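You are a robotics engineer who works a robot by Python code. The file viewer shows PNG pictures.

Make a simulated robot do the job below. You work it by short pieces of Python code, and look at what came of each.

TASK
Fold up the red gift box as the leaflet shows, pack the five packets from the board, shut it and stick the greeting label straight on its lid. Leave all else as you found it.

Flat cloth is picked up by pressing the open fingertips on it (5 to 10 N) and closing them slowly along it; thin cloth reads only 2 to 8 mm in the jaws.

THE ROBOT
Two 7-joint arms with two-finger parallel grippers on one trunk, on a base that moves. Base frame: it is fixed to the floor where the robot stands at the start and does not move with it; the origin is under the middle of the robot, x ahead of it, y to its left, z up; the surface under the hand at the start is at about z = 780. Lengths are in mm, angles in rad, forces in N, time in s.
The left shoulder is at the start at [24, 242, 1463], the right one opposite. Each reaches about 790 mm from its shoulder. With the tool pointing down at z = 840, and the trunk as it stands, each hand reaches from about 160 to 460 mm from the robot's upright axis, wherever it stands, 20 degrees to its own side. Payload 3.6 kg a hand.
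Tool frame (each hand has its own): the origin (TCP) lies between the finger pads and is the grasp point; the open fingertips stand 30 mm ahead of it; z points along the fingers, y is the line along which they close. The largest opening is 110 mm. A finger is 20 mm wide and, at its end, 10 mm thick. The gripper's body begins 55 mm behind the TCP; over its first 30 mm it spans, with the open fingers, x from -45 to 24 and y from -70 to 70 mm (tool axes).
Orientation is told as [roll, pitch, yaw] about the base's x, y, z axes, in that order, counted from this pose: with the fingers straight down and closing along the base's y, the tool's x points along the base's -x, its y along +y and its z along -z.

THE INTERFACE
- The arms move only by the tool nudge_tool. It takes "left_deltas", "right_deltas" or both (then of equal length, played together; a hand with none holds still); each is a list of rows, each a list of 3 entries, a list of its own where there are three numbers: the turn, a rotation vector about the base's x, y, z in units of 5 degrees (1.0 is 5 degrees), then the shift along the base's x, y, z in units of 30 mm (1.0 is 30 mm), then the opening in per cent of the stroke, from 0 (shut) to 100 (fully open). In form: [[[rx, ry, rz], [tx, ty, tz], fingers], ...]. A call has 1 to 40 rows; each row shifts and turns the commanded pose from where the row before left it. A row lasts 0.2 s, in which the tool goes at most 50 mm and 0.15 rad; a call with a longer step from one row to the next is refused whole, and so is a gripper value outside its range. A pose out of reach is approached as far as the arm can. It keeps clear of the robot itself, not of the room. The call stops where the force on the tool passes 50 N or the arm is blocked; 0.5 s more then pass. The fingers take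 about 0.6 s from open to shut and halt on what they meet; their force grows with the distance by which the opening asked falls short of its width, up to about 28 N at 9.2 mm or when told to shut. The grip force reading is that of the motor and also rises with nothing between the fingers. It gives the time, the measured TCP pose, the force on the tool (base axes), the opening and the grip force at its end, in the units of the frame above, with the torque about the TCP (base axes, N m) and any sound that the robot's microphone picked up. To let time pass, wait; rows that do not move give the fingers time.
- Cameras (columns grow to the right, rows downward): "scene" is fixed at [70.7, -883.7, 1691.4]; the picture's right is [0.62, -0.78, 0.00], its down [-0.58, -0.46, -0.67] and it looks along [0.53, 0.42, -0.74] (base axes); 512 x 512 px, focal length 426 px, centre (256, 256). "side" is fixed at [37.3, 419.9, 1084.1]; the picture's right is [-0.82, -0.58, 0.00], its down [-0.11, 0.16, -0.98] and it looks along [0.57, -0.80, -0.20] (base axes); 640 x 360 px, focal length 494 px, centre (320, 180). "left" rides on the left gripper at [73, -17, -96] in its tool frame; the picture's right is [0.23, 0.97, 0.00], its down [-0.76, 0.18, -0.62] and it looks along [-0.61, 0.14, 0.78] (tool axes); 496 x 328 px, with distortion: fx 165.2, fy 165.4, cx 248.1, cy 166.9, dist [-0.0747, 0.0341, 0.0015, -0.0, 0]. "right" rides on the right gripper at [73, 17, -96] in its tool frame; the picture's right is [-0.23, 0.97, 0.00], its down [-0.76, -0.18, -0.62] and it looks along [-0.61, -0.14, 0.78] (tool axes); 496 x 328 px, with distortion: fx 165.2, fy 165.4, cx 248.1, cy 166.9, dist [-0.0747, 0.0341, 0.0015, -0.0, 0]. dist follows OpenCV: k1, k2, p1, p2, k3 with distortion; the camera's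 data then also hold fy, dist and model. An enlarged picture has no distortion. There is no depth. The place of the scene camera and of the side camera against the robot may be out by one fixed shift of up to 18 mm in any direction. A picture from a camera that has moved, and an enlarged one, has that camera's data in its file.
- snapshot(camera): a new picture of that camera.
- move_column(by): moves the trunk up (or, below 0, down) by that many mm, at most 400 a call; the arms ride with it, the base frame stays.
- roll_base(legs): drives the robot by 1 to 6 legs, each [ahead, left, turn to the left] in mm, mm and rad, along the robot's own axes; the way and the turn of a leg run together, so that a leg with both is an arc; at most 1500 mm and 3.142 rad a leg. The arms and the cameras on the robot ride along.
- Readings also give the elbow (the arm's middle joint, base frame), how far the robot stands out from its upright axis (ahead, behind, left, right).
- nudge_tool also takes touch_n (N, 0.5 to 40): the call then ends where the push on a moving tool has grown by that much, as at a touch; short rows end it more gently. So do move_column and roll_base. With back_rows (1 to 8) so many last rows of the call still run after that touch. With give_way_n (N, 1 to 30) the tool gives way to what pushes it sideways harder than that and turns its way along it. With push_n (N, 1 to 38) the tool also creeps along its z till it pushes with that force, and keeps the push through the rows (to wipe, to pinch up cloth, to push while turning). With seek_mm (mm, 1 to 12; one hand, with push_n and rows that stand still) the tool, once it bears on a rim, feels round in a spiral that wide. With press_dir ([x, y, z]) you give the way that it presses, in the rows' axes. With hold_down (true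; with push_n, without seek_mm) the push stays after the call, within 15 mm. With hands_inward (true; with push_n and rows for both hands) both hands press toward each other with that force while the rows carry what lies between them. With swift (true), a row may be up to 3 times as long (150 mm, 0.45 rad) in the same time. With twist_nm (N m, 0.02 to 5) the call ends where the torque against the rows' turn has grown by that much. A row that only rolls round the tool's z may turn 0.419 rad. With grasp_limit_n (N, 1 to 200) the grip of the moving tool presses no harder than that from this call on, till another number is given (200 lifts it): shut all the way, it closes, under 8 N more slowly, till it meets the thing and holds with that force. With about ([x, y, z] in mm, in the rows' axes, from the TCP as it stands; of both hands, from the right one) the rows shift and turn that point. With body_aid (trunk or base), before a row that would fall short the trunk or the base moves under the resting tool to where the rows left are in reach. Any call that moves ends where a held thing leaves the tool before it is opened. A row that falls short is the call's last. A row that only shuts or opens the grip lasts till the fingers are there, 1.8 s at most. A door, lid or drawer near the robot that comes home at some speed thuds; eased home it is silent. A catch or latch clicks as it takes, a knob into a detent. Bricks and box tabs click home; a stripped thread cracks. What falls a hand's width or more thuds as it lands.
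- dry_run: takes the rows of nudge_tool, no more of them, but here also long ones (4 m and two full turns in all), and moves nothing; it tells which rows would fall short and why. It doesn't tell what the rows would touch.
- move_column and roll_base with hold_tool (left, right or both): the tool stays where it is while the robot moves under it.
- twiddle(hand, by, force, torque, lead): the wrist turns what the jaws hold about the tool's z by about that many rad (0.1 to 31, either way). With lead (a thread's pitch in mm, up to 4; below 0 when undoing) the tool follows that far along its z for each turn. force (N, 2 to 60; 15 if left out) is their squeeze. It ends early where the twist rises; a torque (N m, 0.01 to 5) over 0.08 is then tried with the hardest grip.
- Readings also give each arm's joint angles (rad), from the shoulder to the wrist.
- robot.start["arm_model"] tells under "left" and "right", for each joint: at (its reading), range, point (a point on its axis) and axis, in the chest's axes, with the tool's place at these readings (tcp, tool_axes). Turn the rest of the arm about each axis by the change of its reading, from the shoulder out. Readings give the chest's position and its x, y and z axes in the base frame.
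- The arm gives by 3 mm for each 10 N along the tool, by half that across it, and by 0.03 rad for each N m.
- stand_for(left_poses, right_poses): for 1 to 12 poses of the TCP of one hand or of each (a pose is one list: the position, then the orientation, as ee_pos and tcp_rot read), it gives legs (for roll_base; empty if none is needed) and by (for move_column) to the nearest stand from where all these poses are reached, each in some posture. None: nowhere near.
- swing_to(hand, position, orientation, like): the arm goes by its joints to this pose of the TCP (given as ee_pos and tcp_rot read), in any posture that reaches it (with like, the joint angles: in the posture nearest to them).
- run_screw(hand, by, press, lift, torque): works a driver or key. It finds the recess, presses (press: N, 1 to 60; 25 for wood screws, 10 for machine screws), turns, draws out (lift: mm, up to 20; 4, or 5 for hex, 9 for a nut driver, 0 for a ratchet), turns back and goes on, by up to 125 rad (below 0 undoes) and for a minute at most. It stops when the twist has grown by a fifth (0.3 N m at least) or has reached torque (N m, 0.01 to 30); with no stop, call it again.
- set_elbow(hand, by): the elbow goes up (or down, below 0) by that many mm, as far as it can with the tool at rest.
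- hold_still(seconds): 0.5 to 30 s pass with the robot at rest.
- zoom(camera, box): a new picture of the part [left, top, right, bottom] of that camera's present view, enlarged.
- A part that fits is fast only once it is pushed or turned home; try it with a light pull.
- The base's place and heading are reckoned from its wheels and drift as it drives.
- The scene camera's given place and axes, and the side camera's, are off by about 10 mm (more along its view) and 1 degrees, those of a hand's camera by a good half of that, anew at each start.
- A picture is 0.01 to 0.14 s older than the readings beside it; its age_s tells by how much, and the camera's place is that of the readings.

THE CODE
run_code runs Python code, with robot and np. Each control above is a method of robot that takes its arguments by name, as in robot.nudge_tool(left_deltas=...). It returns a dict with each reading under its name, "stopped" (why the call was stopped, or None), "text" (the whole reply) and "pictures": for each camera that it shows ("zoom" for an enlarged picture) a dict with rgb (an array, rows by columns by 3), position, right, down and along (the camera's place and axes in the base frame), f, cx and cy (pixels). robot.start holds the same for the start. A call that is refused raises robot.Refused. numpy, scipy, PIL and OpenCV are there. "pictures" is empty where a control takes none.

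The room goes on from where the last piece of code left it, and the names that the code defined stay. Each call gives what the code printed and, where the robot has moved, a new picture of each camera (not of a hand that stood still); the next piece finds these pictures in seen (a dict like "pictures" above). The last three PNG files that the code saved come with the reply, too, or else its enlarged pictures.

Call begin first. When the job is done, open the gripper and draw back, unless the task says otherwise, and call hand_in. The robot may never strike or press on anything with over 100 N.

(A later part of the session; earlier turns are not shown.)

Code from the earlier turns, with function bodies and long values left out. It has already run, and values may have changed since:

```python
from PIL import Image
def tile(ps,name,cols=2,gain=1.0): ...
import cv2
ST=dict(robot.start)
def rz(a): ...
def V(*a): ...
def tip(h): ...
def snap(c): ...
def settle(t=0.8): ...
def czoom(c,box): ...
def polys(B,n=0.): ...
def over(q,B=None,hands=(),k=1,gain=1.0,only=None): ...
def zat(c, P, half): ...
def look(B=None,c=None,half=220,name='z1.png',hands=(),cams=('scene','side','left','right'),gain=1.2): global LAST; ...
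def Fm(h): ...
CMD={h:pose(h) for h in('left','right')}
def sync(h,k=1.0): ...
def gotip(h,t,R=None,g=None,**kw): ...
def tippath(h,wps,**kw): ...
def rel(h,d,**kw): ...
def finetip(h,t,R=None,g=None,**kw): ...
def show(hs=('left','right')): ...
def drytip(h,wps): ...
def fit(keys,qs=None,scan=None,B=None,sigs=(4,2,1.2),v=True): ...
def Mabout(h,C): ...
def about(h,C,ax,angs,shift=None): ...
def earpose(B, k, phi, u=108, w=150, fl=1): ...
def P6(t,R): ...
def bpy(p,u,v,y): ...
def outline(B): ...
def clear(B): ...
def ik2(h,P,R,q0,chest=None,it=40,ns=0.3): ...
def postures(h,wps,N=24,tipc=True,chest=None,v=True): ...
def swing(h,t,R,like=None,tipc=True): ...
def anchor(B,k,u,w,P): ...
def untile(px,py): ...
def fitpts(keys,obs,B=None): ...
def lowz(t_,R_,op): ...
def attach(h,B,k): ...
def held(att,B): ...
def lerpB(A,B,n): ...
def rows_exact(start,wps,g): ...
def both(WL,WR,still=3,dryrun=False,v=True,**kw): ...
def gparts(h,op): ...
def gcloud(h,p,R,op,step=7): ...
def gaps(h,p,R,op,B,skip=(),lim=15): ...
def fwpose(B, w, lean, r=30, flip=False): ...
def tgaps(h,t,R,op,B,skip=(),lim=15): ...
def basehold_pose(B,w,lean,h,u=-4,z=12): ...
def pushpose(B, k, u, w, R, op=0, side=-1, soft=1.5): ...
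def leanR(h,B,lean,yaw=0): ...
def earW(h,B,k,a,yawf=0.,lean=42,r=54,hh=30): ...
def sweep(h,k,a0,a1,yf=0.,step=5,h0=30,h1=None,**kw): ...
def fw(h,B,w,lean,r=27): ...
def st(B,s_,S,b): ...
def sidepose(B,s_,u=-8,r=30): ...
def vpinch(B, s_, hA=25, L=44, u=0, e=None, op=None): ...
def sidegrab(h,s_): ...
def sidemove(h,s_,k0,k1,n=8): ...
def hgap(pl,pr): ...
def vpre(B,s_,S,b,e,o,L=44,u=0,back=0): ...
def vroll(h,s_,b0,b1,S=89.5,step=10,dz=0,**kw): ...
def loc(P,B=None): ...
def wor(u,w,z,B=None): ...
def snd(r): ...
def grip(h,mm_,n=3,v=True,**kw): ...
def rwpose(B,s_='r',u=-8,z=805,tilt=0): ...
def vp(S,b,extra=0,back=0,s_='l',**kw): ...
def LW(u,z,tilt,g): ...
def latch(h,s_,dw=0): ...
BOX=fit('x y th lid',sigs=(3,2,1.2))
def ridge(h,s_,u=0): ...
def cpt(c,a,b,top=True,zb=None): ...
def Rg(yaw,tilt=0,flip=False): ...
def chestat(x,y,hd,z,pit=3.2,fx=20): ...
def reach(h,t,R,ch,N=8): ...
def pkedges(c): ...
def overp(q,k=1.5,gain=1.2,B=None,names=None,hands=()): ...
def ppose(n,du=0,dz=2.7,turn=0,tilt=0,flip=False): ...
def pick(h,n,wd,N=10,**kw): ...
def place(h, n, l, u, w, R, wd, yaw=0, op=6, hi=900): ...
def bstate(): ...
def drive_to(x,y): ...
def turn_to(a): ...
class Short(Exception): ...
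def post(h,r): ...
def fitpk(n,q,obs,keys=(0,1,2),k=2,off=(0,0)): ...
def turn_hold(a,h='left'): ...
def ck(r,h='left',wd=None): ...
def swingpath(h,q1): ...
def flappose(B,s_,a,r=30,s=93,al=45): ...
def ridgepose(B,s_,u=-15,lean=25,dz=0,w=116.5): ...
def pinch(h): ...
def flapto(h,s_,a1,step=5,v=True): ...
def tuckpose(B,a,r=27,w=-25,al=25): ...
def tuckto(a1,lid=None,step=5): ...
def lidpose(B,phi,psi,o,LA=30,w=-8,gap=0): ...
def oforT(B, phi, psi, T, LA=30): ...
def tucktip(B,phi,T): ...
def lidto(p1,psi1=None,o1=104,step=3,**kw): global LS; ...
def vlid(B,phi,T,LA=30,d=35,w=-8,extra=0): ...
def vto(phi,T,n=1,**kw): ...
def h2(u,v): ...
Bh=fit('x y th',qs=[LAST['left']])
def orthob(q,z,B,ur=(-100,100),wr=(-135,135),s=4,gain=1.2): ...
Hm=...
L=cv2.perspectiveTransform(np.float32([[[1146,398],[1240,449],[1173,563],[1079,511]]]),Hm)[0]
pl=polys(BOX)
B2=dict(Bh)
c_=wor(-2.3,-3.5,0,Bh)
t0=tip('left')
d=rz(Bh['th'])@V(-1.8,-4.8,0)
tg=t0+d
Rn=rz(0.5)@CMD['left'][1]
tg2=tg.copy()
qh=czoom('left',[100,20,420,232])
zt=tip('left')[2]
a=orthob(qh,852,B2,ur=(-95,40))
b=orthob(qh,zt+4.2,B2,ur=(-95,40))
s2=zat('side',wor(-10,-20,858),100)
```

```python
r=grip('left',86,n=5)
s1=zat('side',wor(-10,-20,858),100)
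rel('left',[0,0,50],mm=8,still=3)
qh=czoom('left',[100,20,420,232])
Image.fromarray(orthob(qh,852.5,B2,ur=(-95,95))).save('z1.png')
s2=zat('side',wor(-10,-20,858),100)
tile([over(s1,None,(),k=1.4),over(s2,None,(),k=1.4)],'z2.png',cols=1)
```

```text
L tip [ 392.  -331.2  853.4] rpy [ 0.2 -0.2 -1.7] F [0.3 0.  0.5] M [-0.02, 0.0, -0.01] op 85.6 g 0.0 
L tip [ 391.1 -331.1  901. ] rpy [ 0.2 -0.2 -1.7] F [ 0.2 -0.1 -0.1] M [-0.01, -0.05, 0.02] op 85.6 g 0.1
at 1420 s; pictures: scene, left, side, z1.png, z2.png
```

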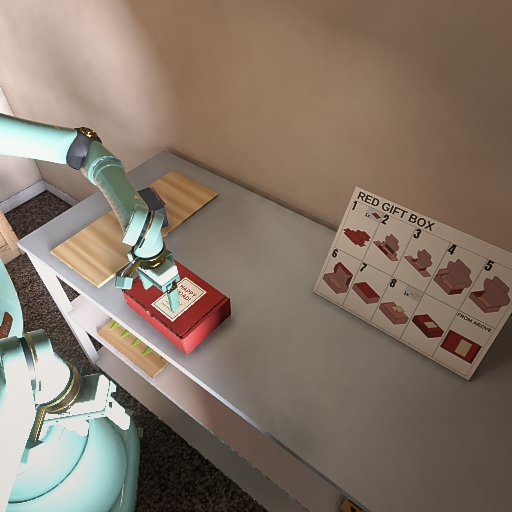

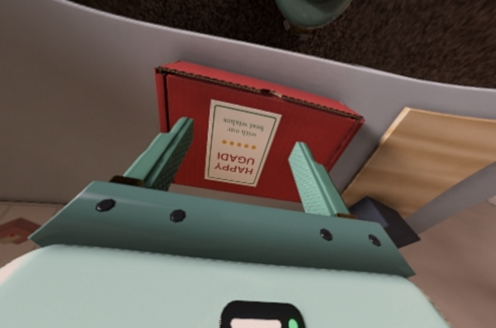

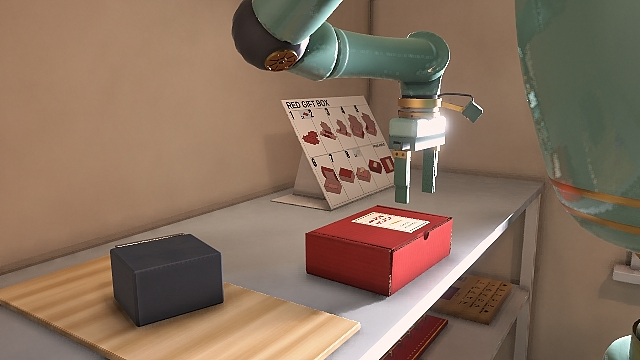

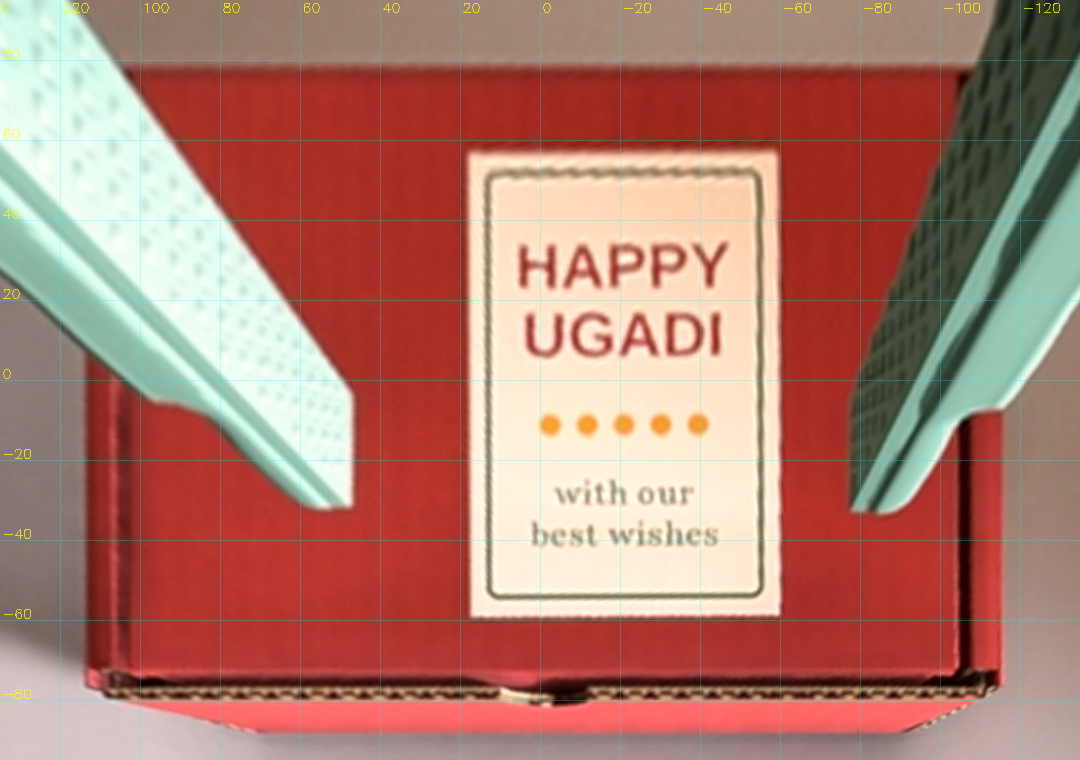

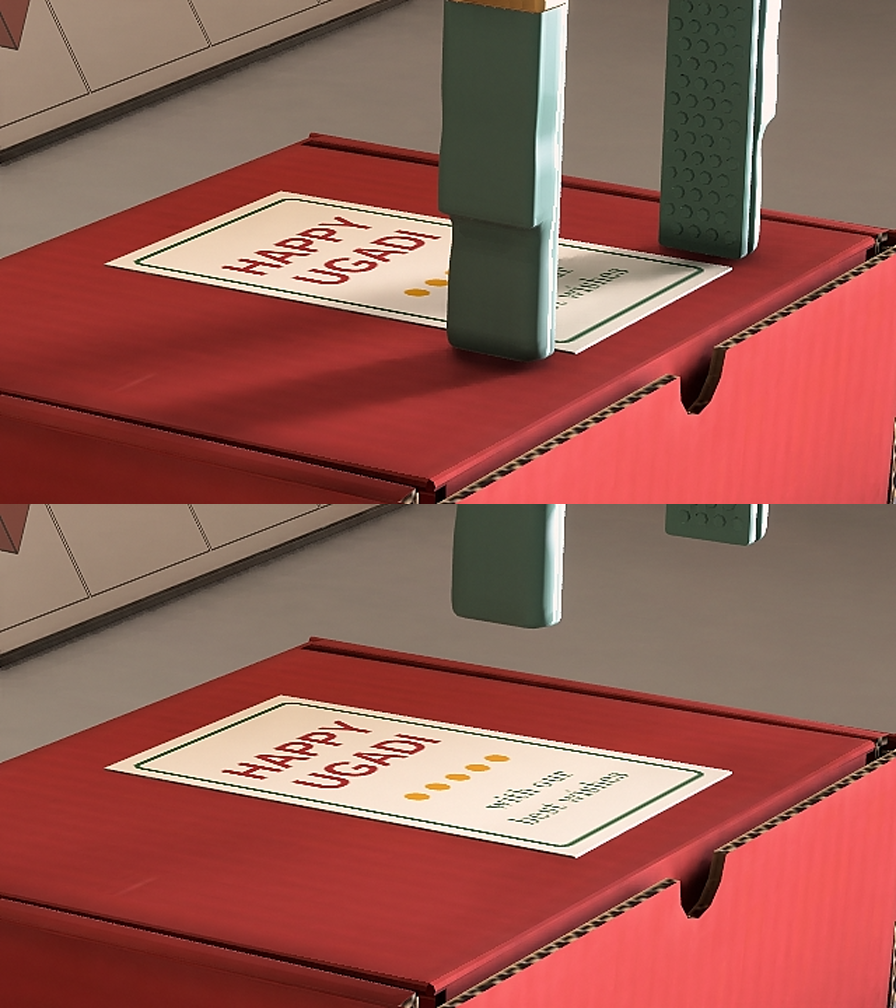

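```python
Rp=Rg(B2['th'])
gotip('left',wor(0,-21,870,B2),Rp,0,mm=10,still=3,v=False)
finetip('left',wor(0,-21,856,B2),Rp,mm=4);F0=np.array(settle(0.8)['left_force']);show('left')
for i in range(10):
    r=rel('left',[0,0,-1.2],mm=1.2,still=4,v=False);snd(r)
    F=np.array(ST['left_force'])-F0;print(tip('left'),F)
    if F[2]>5 or r['stopped']: break
s2=zat('side',wor(-10,-10,845,B2),130)
tile([over(s2,None,(),k=1.8)],'z2.png',cols=1)
```

```text
L tip [ 440.1 -332.4  854.4] rpy [-0.1 -0.1 -2. ] F [-0.5 -0.4  0.2] M [0.02, -0.01, -0.02] op 0.0 g 10.9 
[ 437.9 -331.3  852.6] [0.4 0.2 0.1]
[ 439.5 -332.1  852.7] [ 0.   0.2 -0.2]
[ 438.8 -332.3  851.7] [ 1.2 -0.1  1.9]
[ 438.6 -331.9  851.9] [1.3 0.3 1. ]
[ 439.9 -331.1  848.8] [0.  1.5 1.8]
[ 439.8 -331.   848.7] [ 1.2 -0.6  3.2]
[ 439.8 -331.1  848.6] [-0.5  1.1  5. ]
[ 439.8 -331.1  848.6] [0.1 3.3 8.9]
at 1437 s; pictures: scene, left, side, z2.png
```

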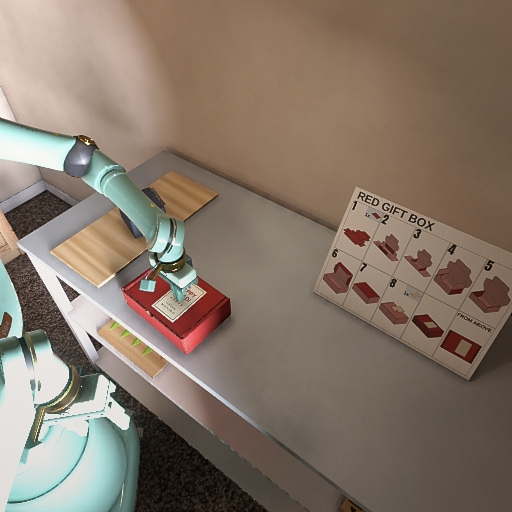

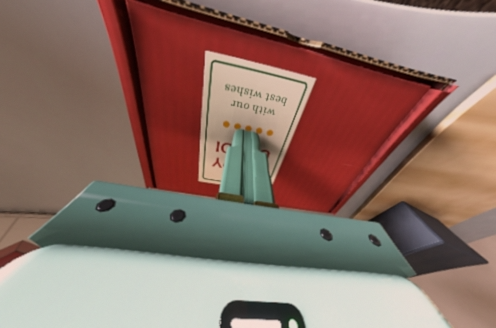

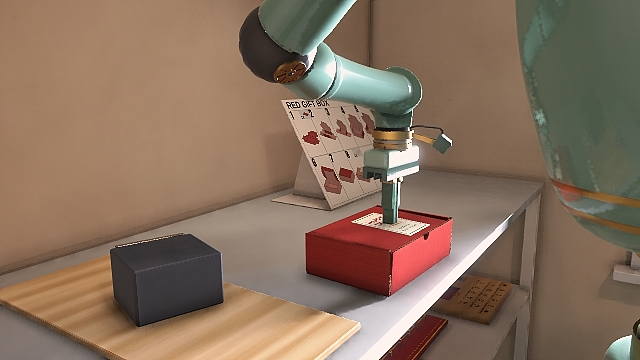

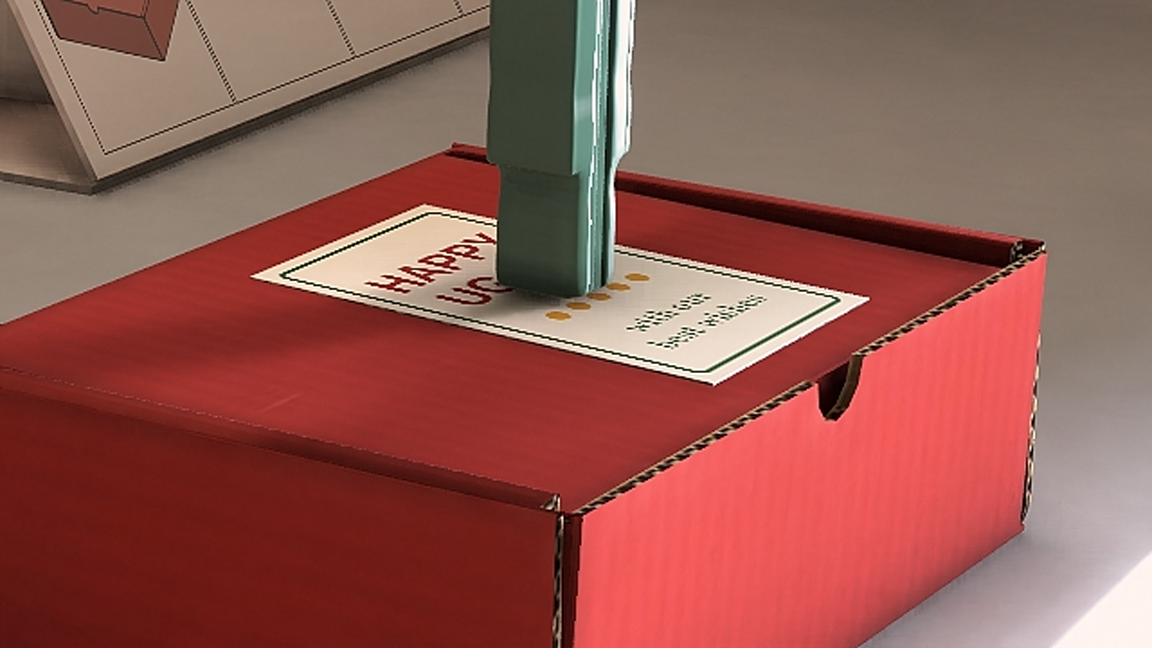

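```python
r=settle(1.5);snd(r);show('left')
rel('left',[0,0,20],mm=3,still=5)
s2=zat('side',wor(-10,-10,845,B2),130);c2=zat('scene',wor(0,0,845,B2),140)
tile([over(s2,None,(),k=1.5),over(c2,None,(),k=1.3)],'z2.png',cols=2)
```

```text
L tip [ 439.8 -331.1  848.6] rpy [ 0.1 -0.2 -2.2] F [-1.3  2.8  8.2] M [0.06, -0.03, 0.0] op 0.0 g 11.8 
L tip [ 440.3 -331.8  867. ] rpy [ 0.  -0.1 -2.1] F [-0.4  0.1  0.1] M [-0.02, 0.0, 0.01] op 0.0 g 11.0
at 1441 s; pictures: scene, left, side, z2.png
```

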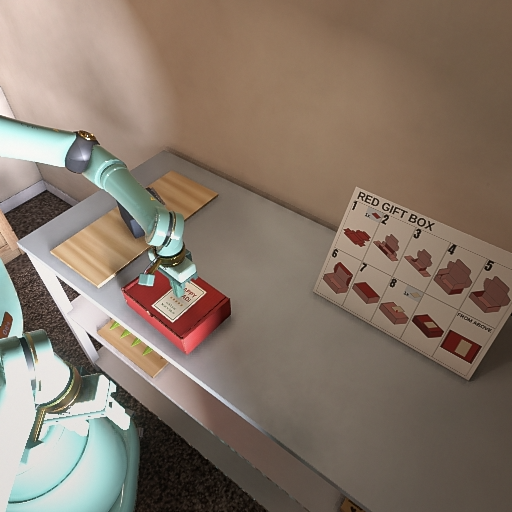

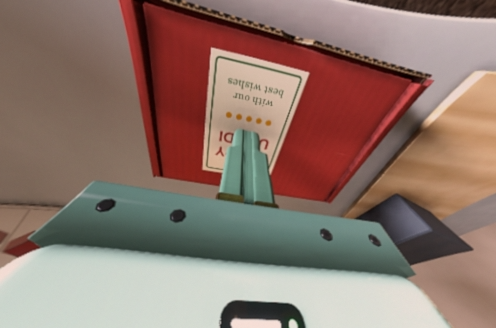

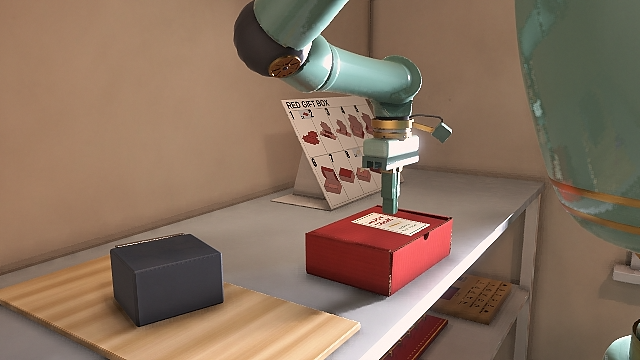

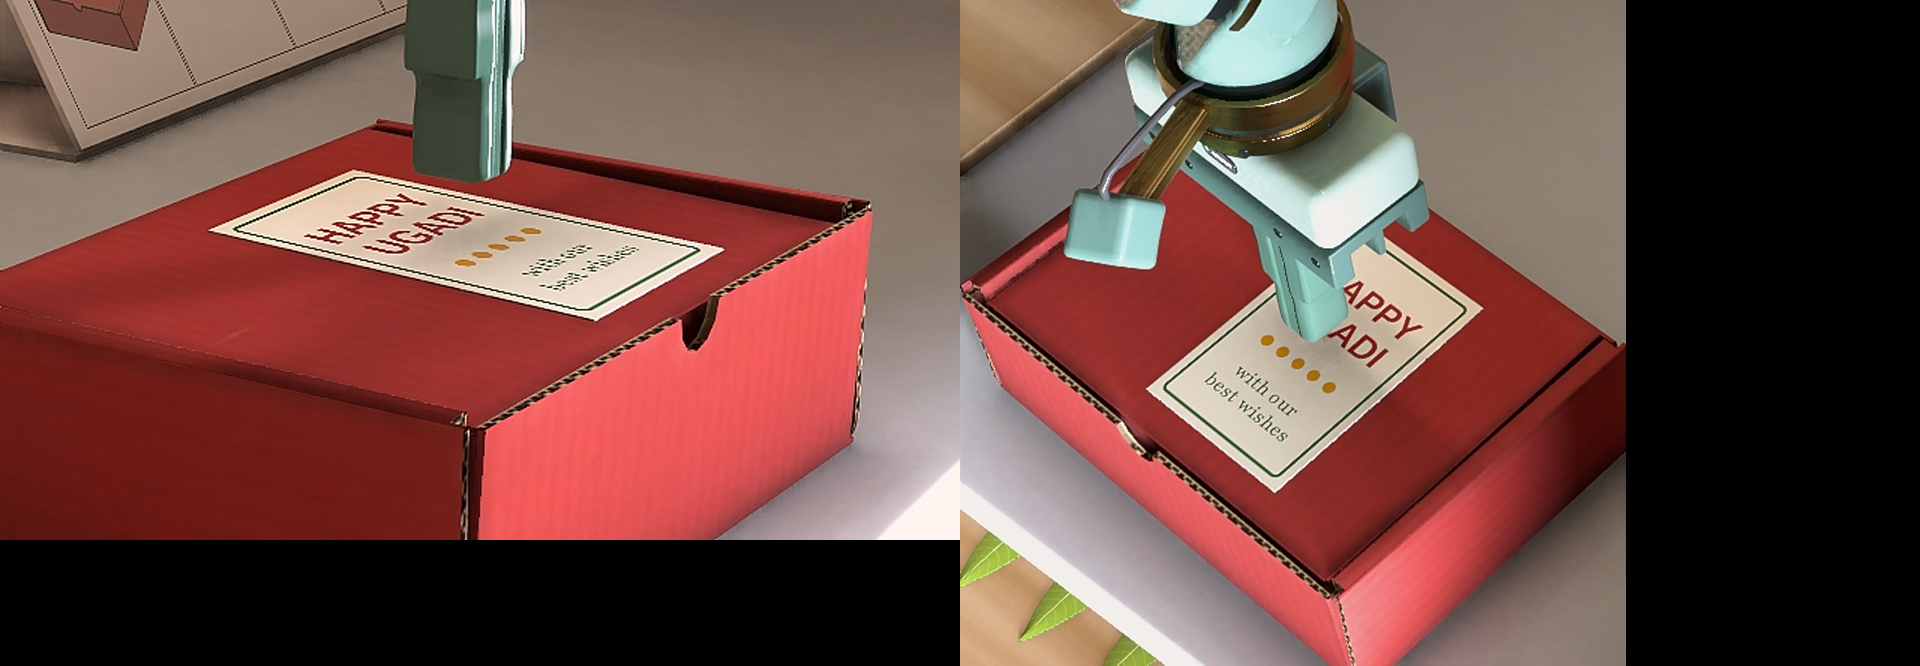

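```python
def presslab(u,w,N=6):
    zc=848.6+0.045*u
    sync('left')
    gotip('left',wor(u,w,860,B2),Rp,mm=15,v=False)
    gotip('left',wor(u,w,zc+2.5,B2),Rp,mm=4,still=3,v=False)
    F0=V(*ST['left_force'])*0
    rel('left',[0,0,-3.5],mm=1.5,still=3,v=False)
    for i in range(7):
        F=np.array(ST['left_force'])
        if F[2]>N: break
        r=rel('left',[0,0,-0.9],mm=1,still=3,v=False);snd(r)
    r=settle(0.6);snd(r);print((u,w),loc(tip('left'),B2),np.array(ST['left_force']))
    t=tip('left');t[2]=860;gotip('left',t,Rp,mm=4,v=False)
for u,w in[(44,-21),(44,3),(44,-45),(15,-45),(15,3),(-15,3),(-15,-45),(-44,-45),(-44,-21),(-44,3)]: presslab(u,w)
gotip('left',wor(-45,-21,900,B2),Rp,still=3)
qh=czoom('left',[100,20,420,232])
Image.fromarray(orthob(qh,850,B2,ur=(-95,95))).save('z1.png')
s2=zat('side',wor(-10,-10,845,B2),130);c2=zat('scene',wor(0,0,845,B2),140)
tile([over(s2,None,(),k=1.5),over(c2,None,(),k=1.3)],'z2.png',cols=2)
```

```text
(44, -21) [ 42.5 -19.9 849.5] [-0.8  1.7  5.8]
(44, 3) [ 43.8   1.9 849.3] [-2.1  1.6  7.7]
(44, -45) [ 43.3 -43.4 850.2] [-0.8  2.7  5.6]
(15, -45) [ 14.4 -44.4 849.8] [ 0.8 -0.5  7.2]
(15, 3) [ 15.5   1.8 850.1] [-1.  -1.6  8.3]
(-15, 3) [-15.5   1.  847.8] [ 1.  -0.1  5.7]
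(-15, -45) [-13.9 -45.5 847.9] [ 0.6 -0.3  5.9]
(-44, -45) [-43.4 -46.3 847.1] [-1.4  3.2  8.5]
(-44, -21) [-42.6 -21.  848.8] [-0.4  1.6  4.8]
(-44, 3) [-42.4   3.2 847.1] [2.  2.4 7.4]
L tip [ 393.1 -330.5  899.9] rpy [-0.1 -0.1 -2.1] F [ 0.3 -0.3 -0.1] M [0.01, 0.01, 0.0] op 0.0 g 11.5
at 1505 s; pictures: scene, left, side, z1.png, z2.png
```

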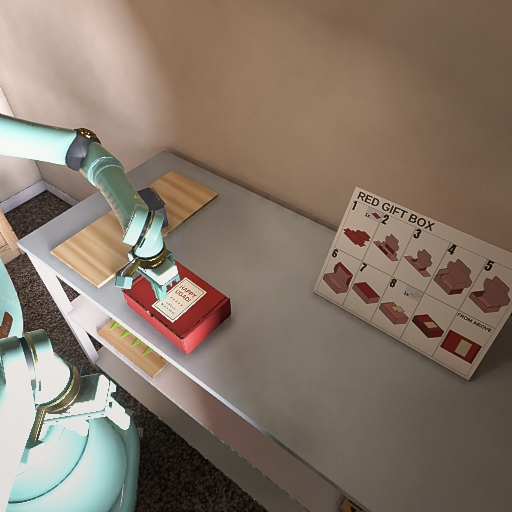

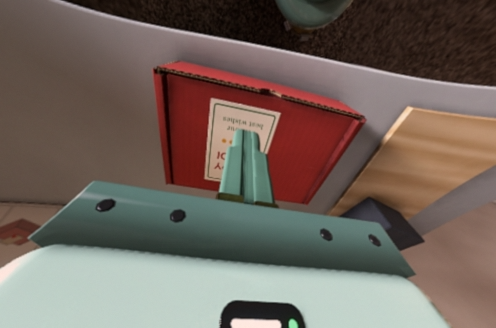

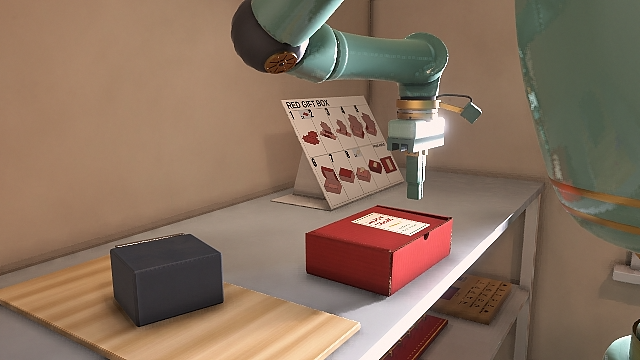

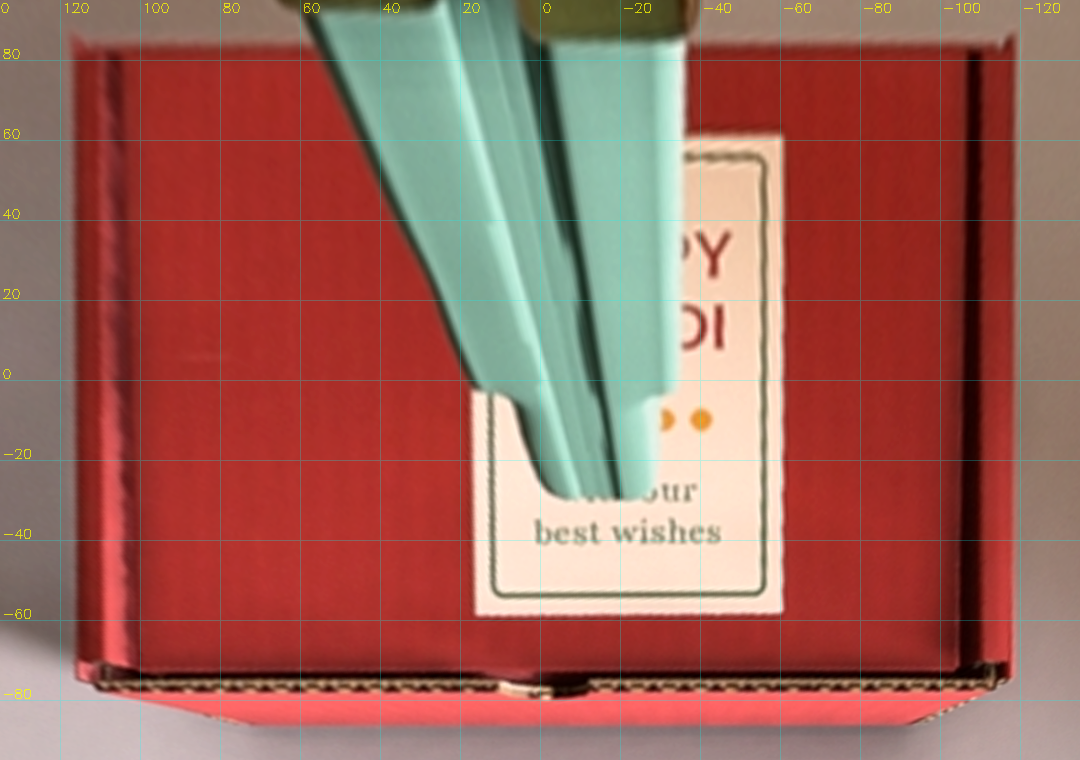

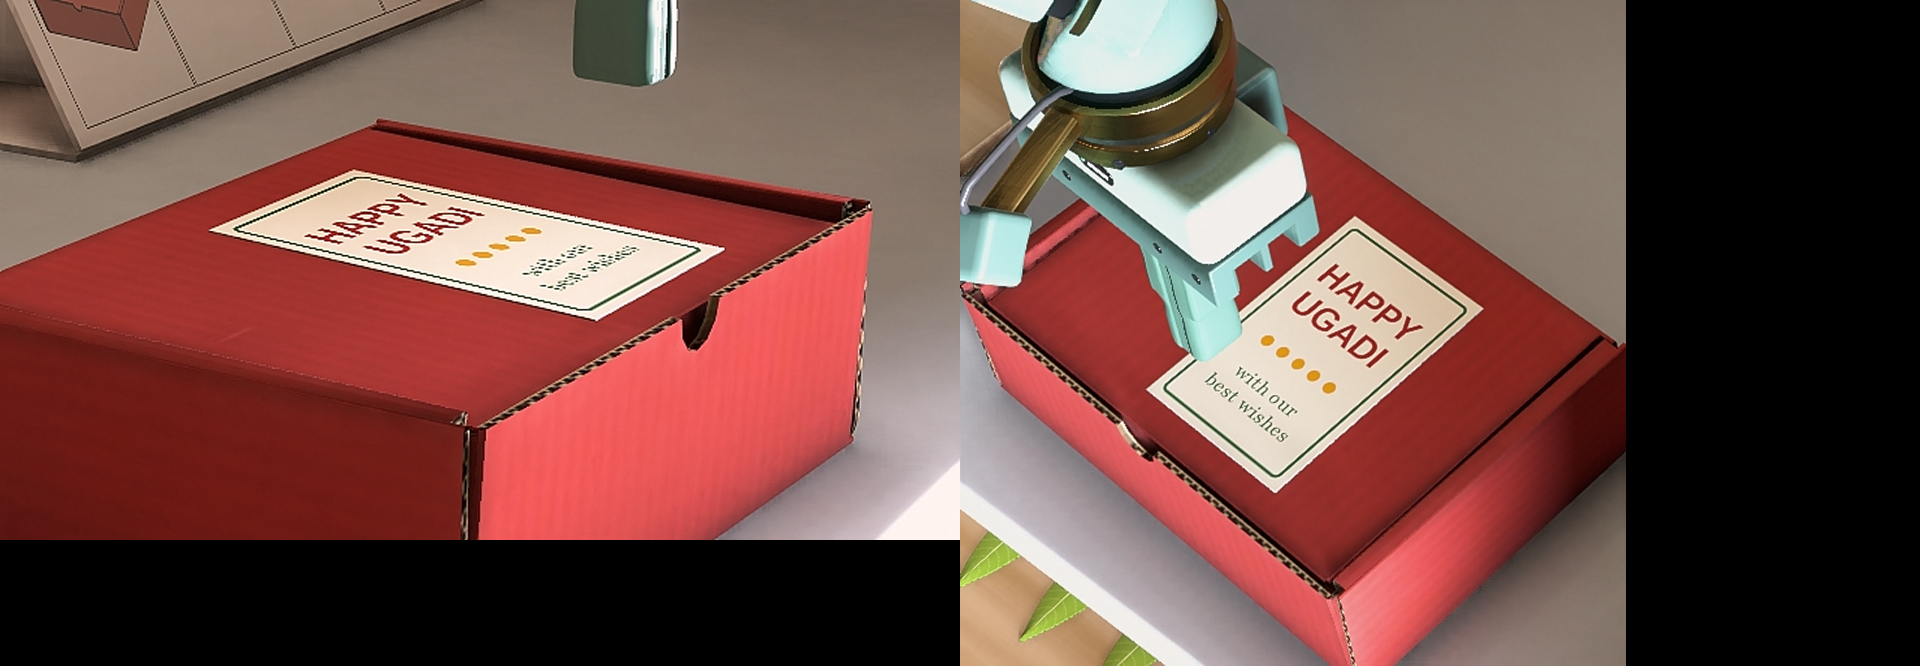

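```python
gotip('left',wor(0,-21,860,B2),Rp,mm=15,v=False)
gotip('left',wor(0,-21,851,B2),Rp,mm=4,still=3,v=False)
for i in range(8):
    r=rel('left',[0,0,-0.7],mm=1,still=4,v=False)
    if ST['left_force'][2]>2.2: break
settle(0.6);show('left');t0=tip('left')
sA=zat('side',wor(-10,-10,845,B2),130)
for i in range(4):
    r=rel('left',rz(B2['th'])@V(0,1.4,0),mm=1.4,still=4,v=False);snd(r);print(loc(tip('left'),B2),np.array(ST['left_force']))
sB=zat('side',wor(-10,-10,845,B2),130)
t=tip('left');t[2]=875;gotip('left',t,Rp,mm=4,still=3)
dI=np.clip(np.abs(sA['rgb'].astype(int)-sB['rgb'].astype(int))*3,0,255).astype(np.uint8)
tile([over(sB,None,(),k=1.5),cv2.resize(dI,None,fx=1.5,fy=1.5)],'z2.png',cols=1)
```

```text
L tip [ 438.4 -329.6  849.3] rpy [-0.1  0.1 -2.1] F [-0.7  0.7  3.3] M [0.07, -0.03, 0.04] op 0.0 g 11.5 
[ -0.1 -18.8 849.3] [ 0.3 -1.1  3. ]
[  0.8 -16.8 849.8] [-0.5 -2.1  2.6]
[ -0.  -16.5 849.4] [-0.1 -0.9  2.6]
[  0.7 -16.1 848.5] [-1.1 -3.6  4.2]
L tip [ 439.2 -326.6  876.2] rpy [ 0.2 -0.2 -2.1] F [ 0.6 -0.2  0. ] M [0.0, 0.01, 0.03] op 0.0 g 11.5
at 1521 s; pictures: scene, left, side, z2.png
```

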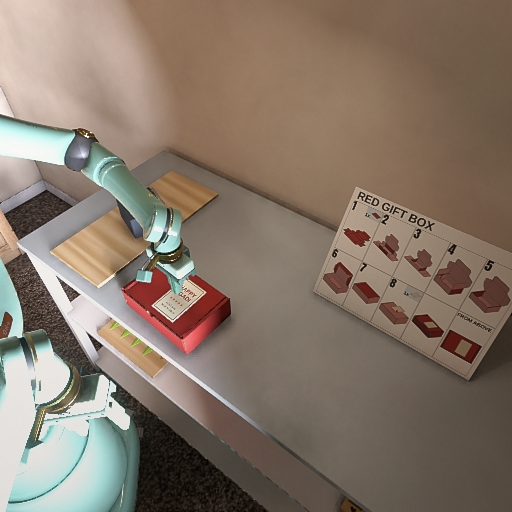

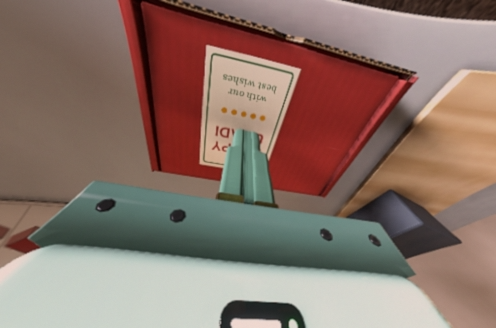

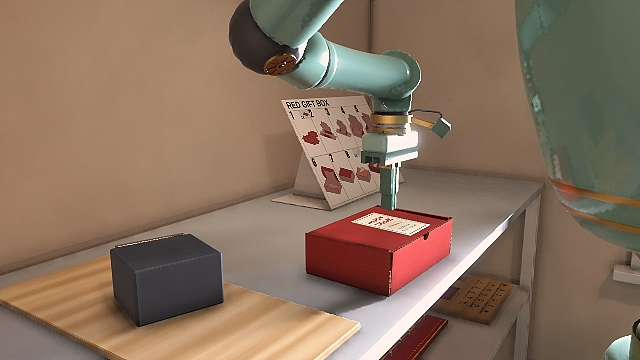

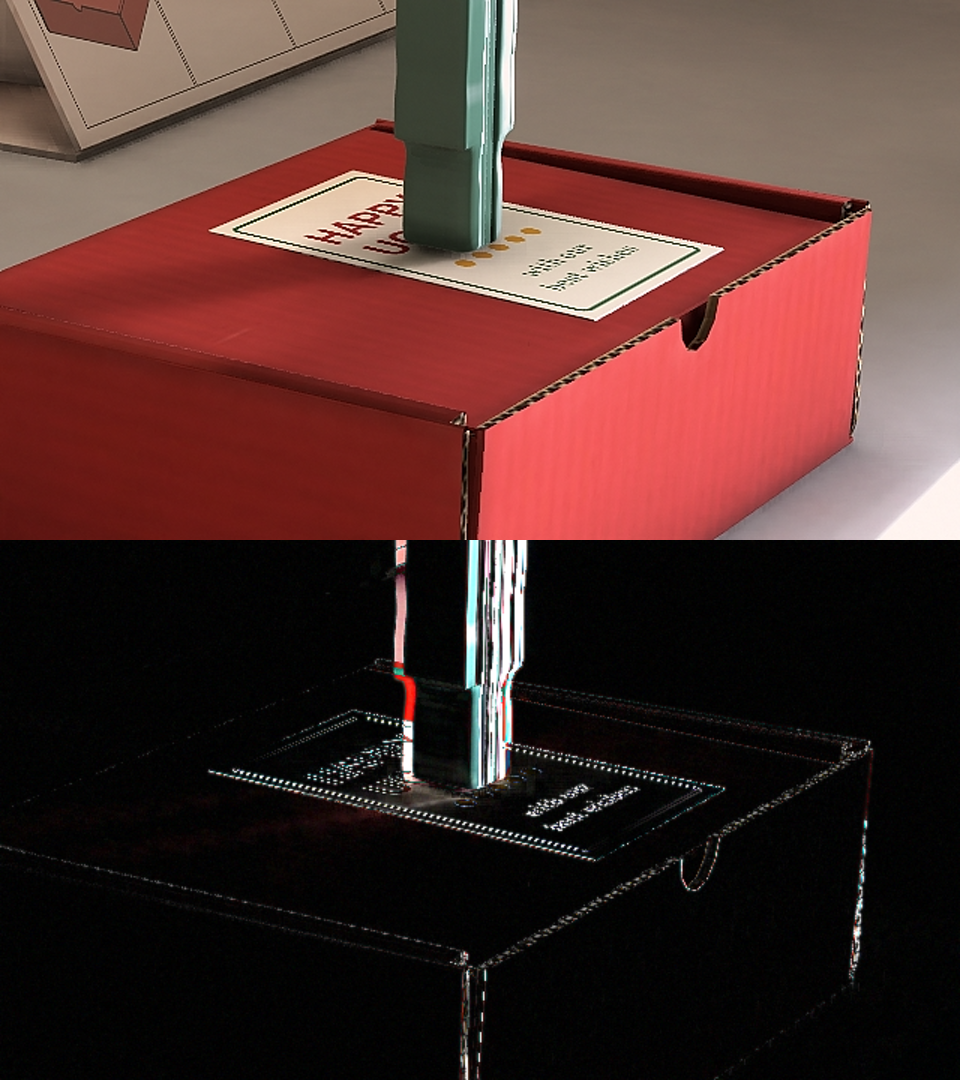

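```python
gotip('left',wor(-40,0,940,B2),Rp,100,still=4)
look(B2,half=150,cams=('scene','side','left'))
Bf=fit('x y th lid Sl Sr F B',qs=[LAST['scene'],LAST['side']],B=B2)
Bg=fit('x y th lid Sl Sr F B',qs=[LAST['left']],B=B2)
qh=czoom('left',[130,30,390,202])
tile([over(LAST['scene'],None,(),k=1.4),over(LAST['side'],None,(),k=1.4),orthob(qh,851,B2,ur=(-100,100),s=3.2)],'z1.png')
```

```text
L tip [ 401.  -308.6  940. ] rpy [ 0.2 -0.3 -1.9] F [ 0.9 -0.9  0.7] M [0.02, -0.05, 0.01] op 110.2 g 0.0 
{'x': 440.9, 'y': -309.4, 'th': -1.9, 'lid': 91.3, 'Sl': 91.4, 'Sr': 91.8, 'F': 89.6, 'B': 89.8} 757
{'x': 442.1, 'y': -309.8, 'th': -2.2, 'lid': 90.1, 'Sl': 89.0, 'Sr': 89.4, 'F': 90.0, 'B': 90.6} 321
at 1522 s; pictures: scene, left, side, z1.png
```

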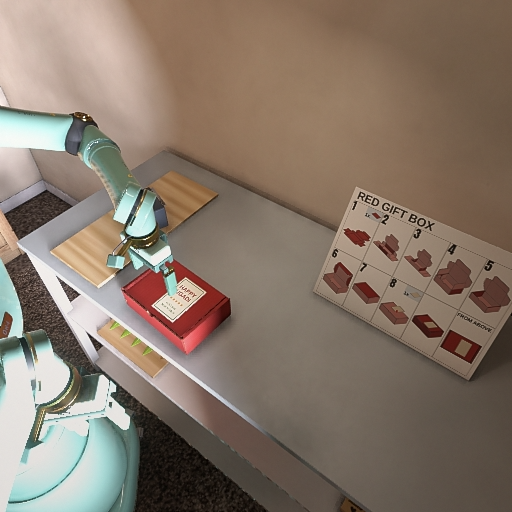

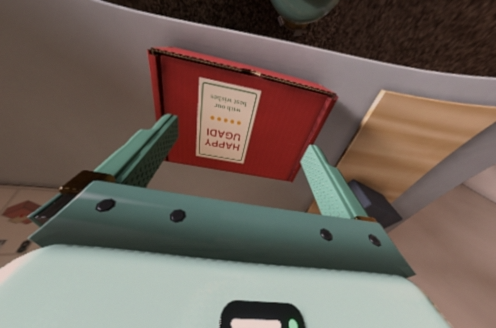

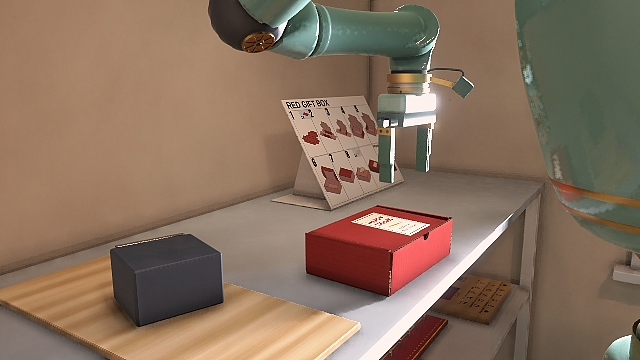

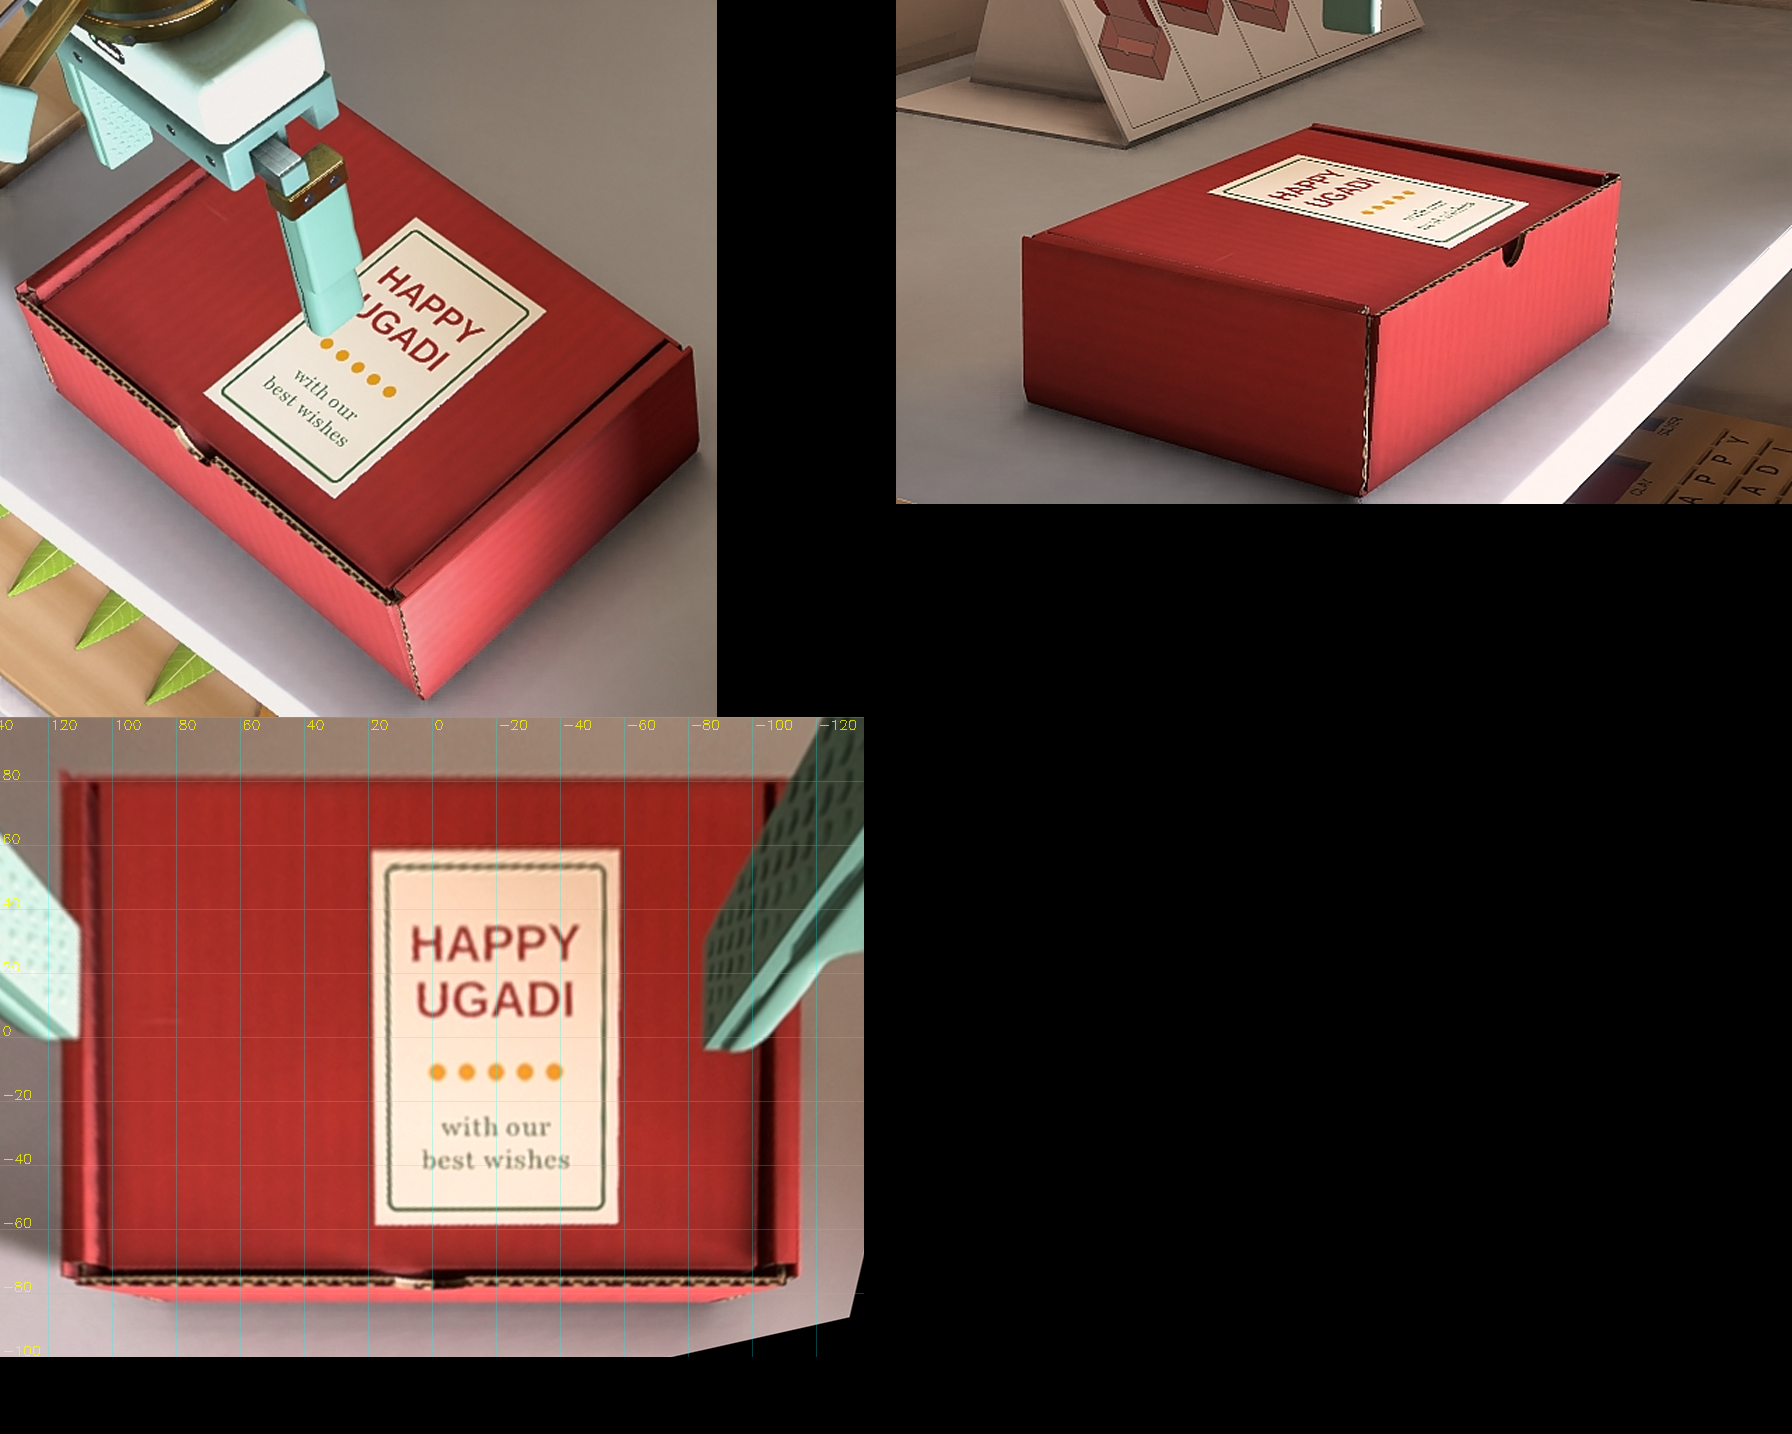

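```python
BOX.update(x=B2['x'],y=B2['y'],th=B2['th'],lid=91.5)
def ridge2(sg):
    gotip('left',wor(0,sg*112,900),Rp,0,v=False);finetip('left',wor(0,sg*112,857),Rp,0)
    for i in range(14):
        r=rel('left',[0,0,-1.1],mm=1.1,still=3,v=False);snd(r);F=np.array(ST['left_force']);print('  ',loc(tip('left')),F)
        if F[2]>12 or r['stopped']: break
    sync('left');t=tip('left');t[2]=900;gotip('left',t,Rp,mm=5,v=False)
print(drytip('left',[(wor(0,112,852),Rp),(wor(0,-112,852),Rp)]))
print('left ridge');ridge2(1)
print('right ridge');ridge2(-1)
```

```text
every row is in reach
left ridge
   [ -0.1 111.4 853.4] [-0.3 -0.1 -0.7]
   [  0.3 112.6 854.8] [ 0.6 -0.1  0.3]
   [  1.1 110.8 852.1] [ 0.5  0.3 -0.1]
   [  1.2 110.8 852.2] [-0.6  0.4  0.4]
   [ -1.  111.  852.1] [1.2 0.  0.7]
   [ -1. 111. 852.] [0.1 0.3 4.7]
   [ -0.  110.6 850.8] [1.2 1.3 6.3]
   [ -0.  110.6 850.7] [-0.1  1.7  9.1]
   [ -0.  110.6 850.6] [ 0.4  2.2 12. ]
   [  0.  110.6 850.6] [ 1.4  2.2 13.9]
right ridge
   [  -0.2 -112.7  856.8] [ 0.  -0.9  0.7]
   [  -1.7 -112.3  855.5] [-0.2  0.  -0.2]
   [  -0.5 -112.2  853.8] [ 0.1 -0.3  0.3]
   [  -0.6 -111.9  851.8] [0.1 0.5 0.9]
   [  -0.4 -112.1  850.7] [ 0.2 -0.3  1. ]
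   [  -0.4 -112.1  850.5] [-1.5  1.8  4.2]
   [  -0.4 -112.1  850.4] [-1.3  2.   5.8]
   [  -0.4 -112.1  850.3] [-0.7  2.   8. ]
   [  -0.4 -112.1  850.3] [-1.   3.3 10.6]
   [  -0.4 -112.2  850.2] [-1.5  3.6 13.3]
at 1556 s; pictures: scene, left, side
```

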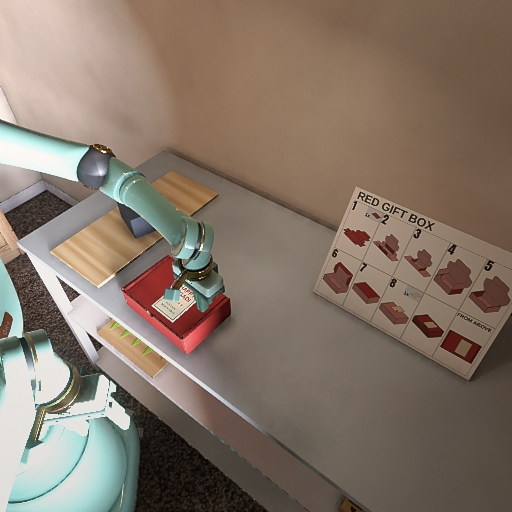

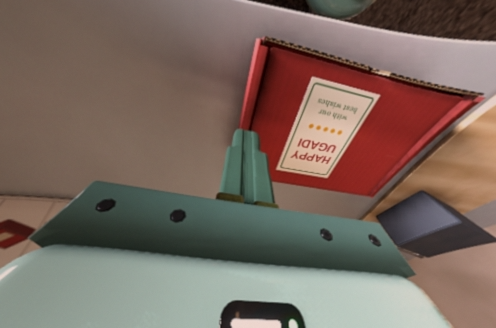

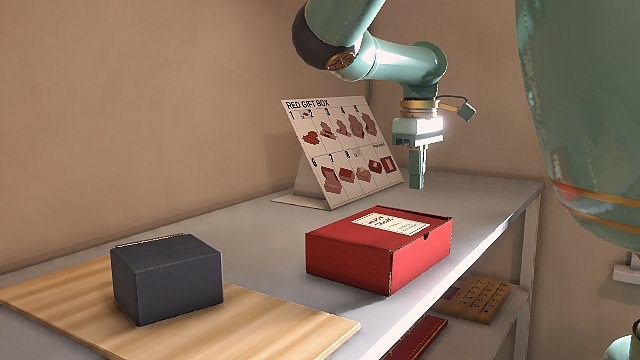

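```python
wps=[(V(420,-380,980),Rg(-20),100),(V(300,-300,1030),Rg(-50),100)]
print(drytip('left',wps))
tippath('left',wps,still=3)
grip('right',110,n=3)
r=settle(8);snd(r);show()
a=snap('scene');b=snap('side');P0=robot.start['pictures']
tile([P0['scene']['rgb'],a['rgb'],P0['side']['rgb'],b['rgb']],'z1.png',gain=1.15)
s2=zat('side',wor(0,0,825),170);c2=zat('scene',wor(0,0,830),150)
tile([over(s2,None,(),k=1.4),over(c2,None,(),k=1.4)],'z2.png')
```

```text
every row is in reach
L tip [ 298.9 -299.6 1025.7] rpy [  0.2  -0.2 -50.2] F [ 0.  -0.5  0.5] M [-0.03, -0.01, -0.01] op 109.9 g 0.1 
R tip [ 117.8 -517.8  981.4] rpy [-12.    0.   43.5] F [ 0.5 -0.3 -0.3] M [-0.01, 0.03, -0.01] op 109.9 g 0.1 
L tip [ 298.9 -299.7 1025.7] rpy [  0.2  -0.2 -50.2] F [ 0.2  0.8 -0.1] M [0.0, -0.02, 0.01] op 109.9 g 0.1 
R tip [ 117.8 -517.8  981.3] rpy [-11.9   0.   43.5] F [ 0.7 -0.4 -0.4] M [0.0, -0.02, -0.02] op 109.9 g 0.1
at 1568 s; pictures: scene, right, left, side, z1.png, z2.png
```

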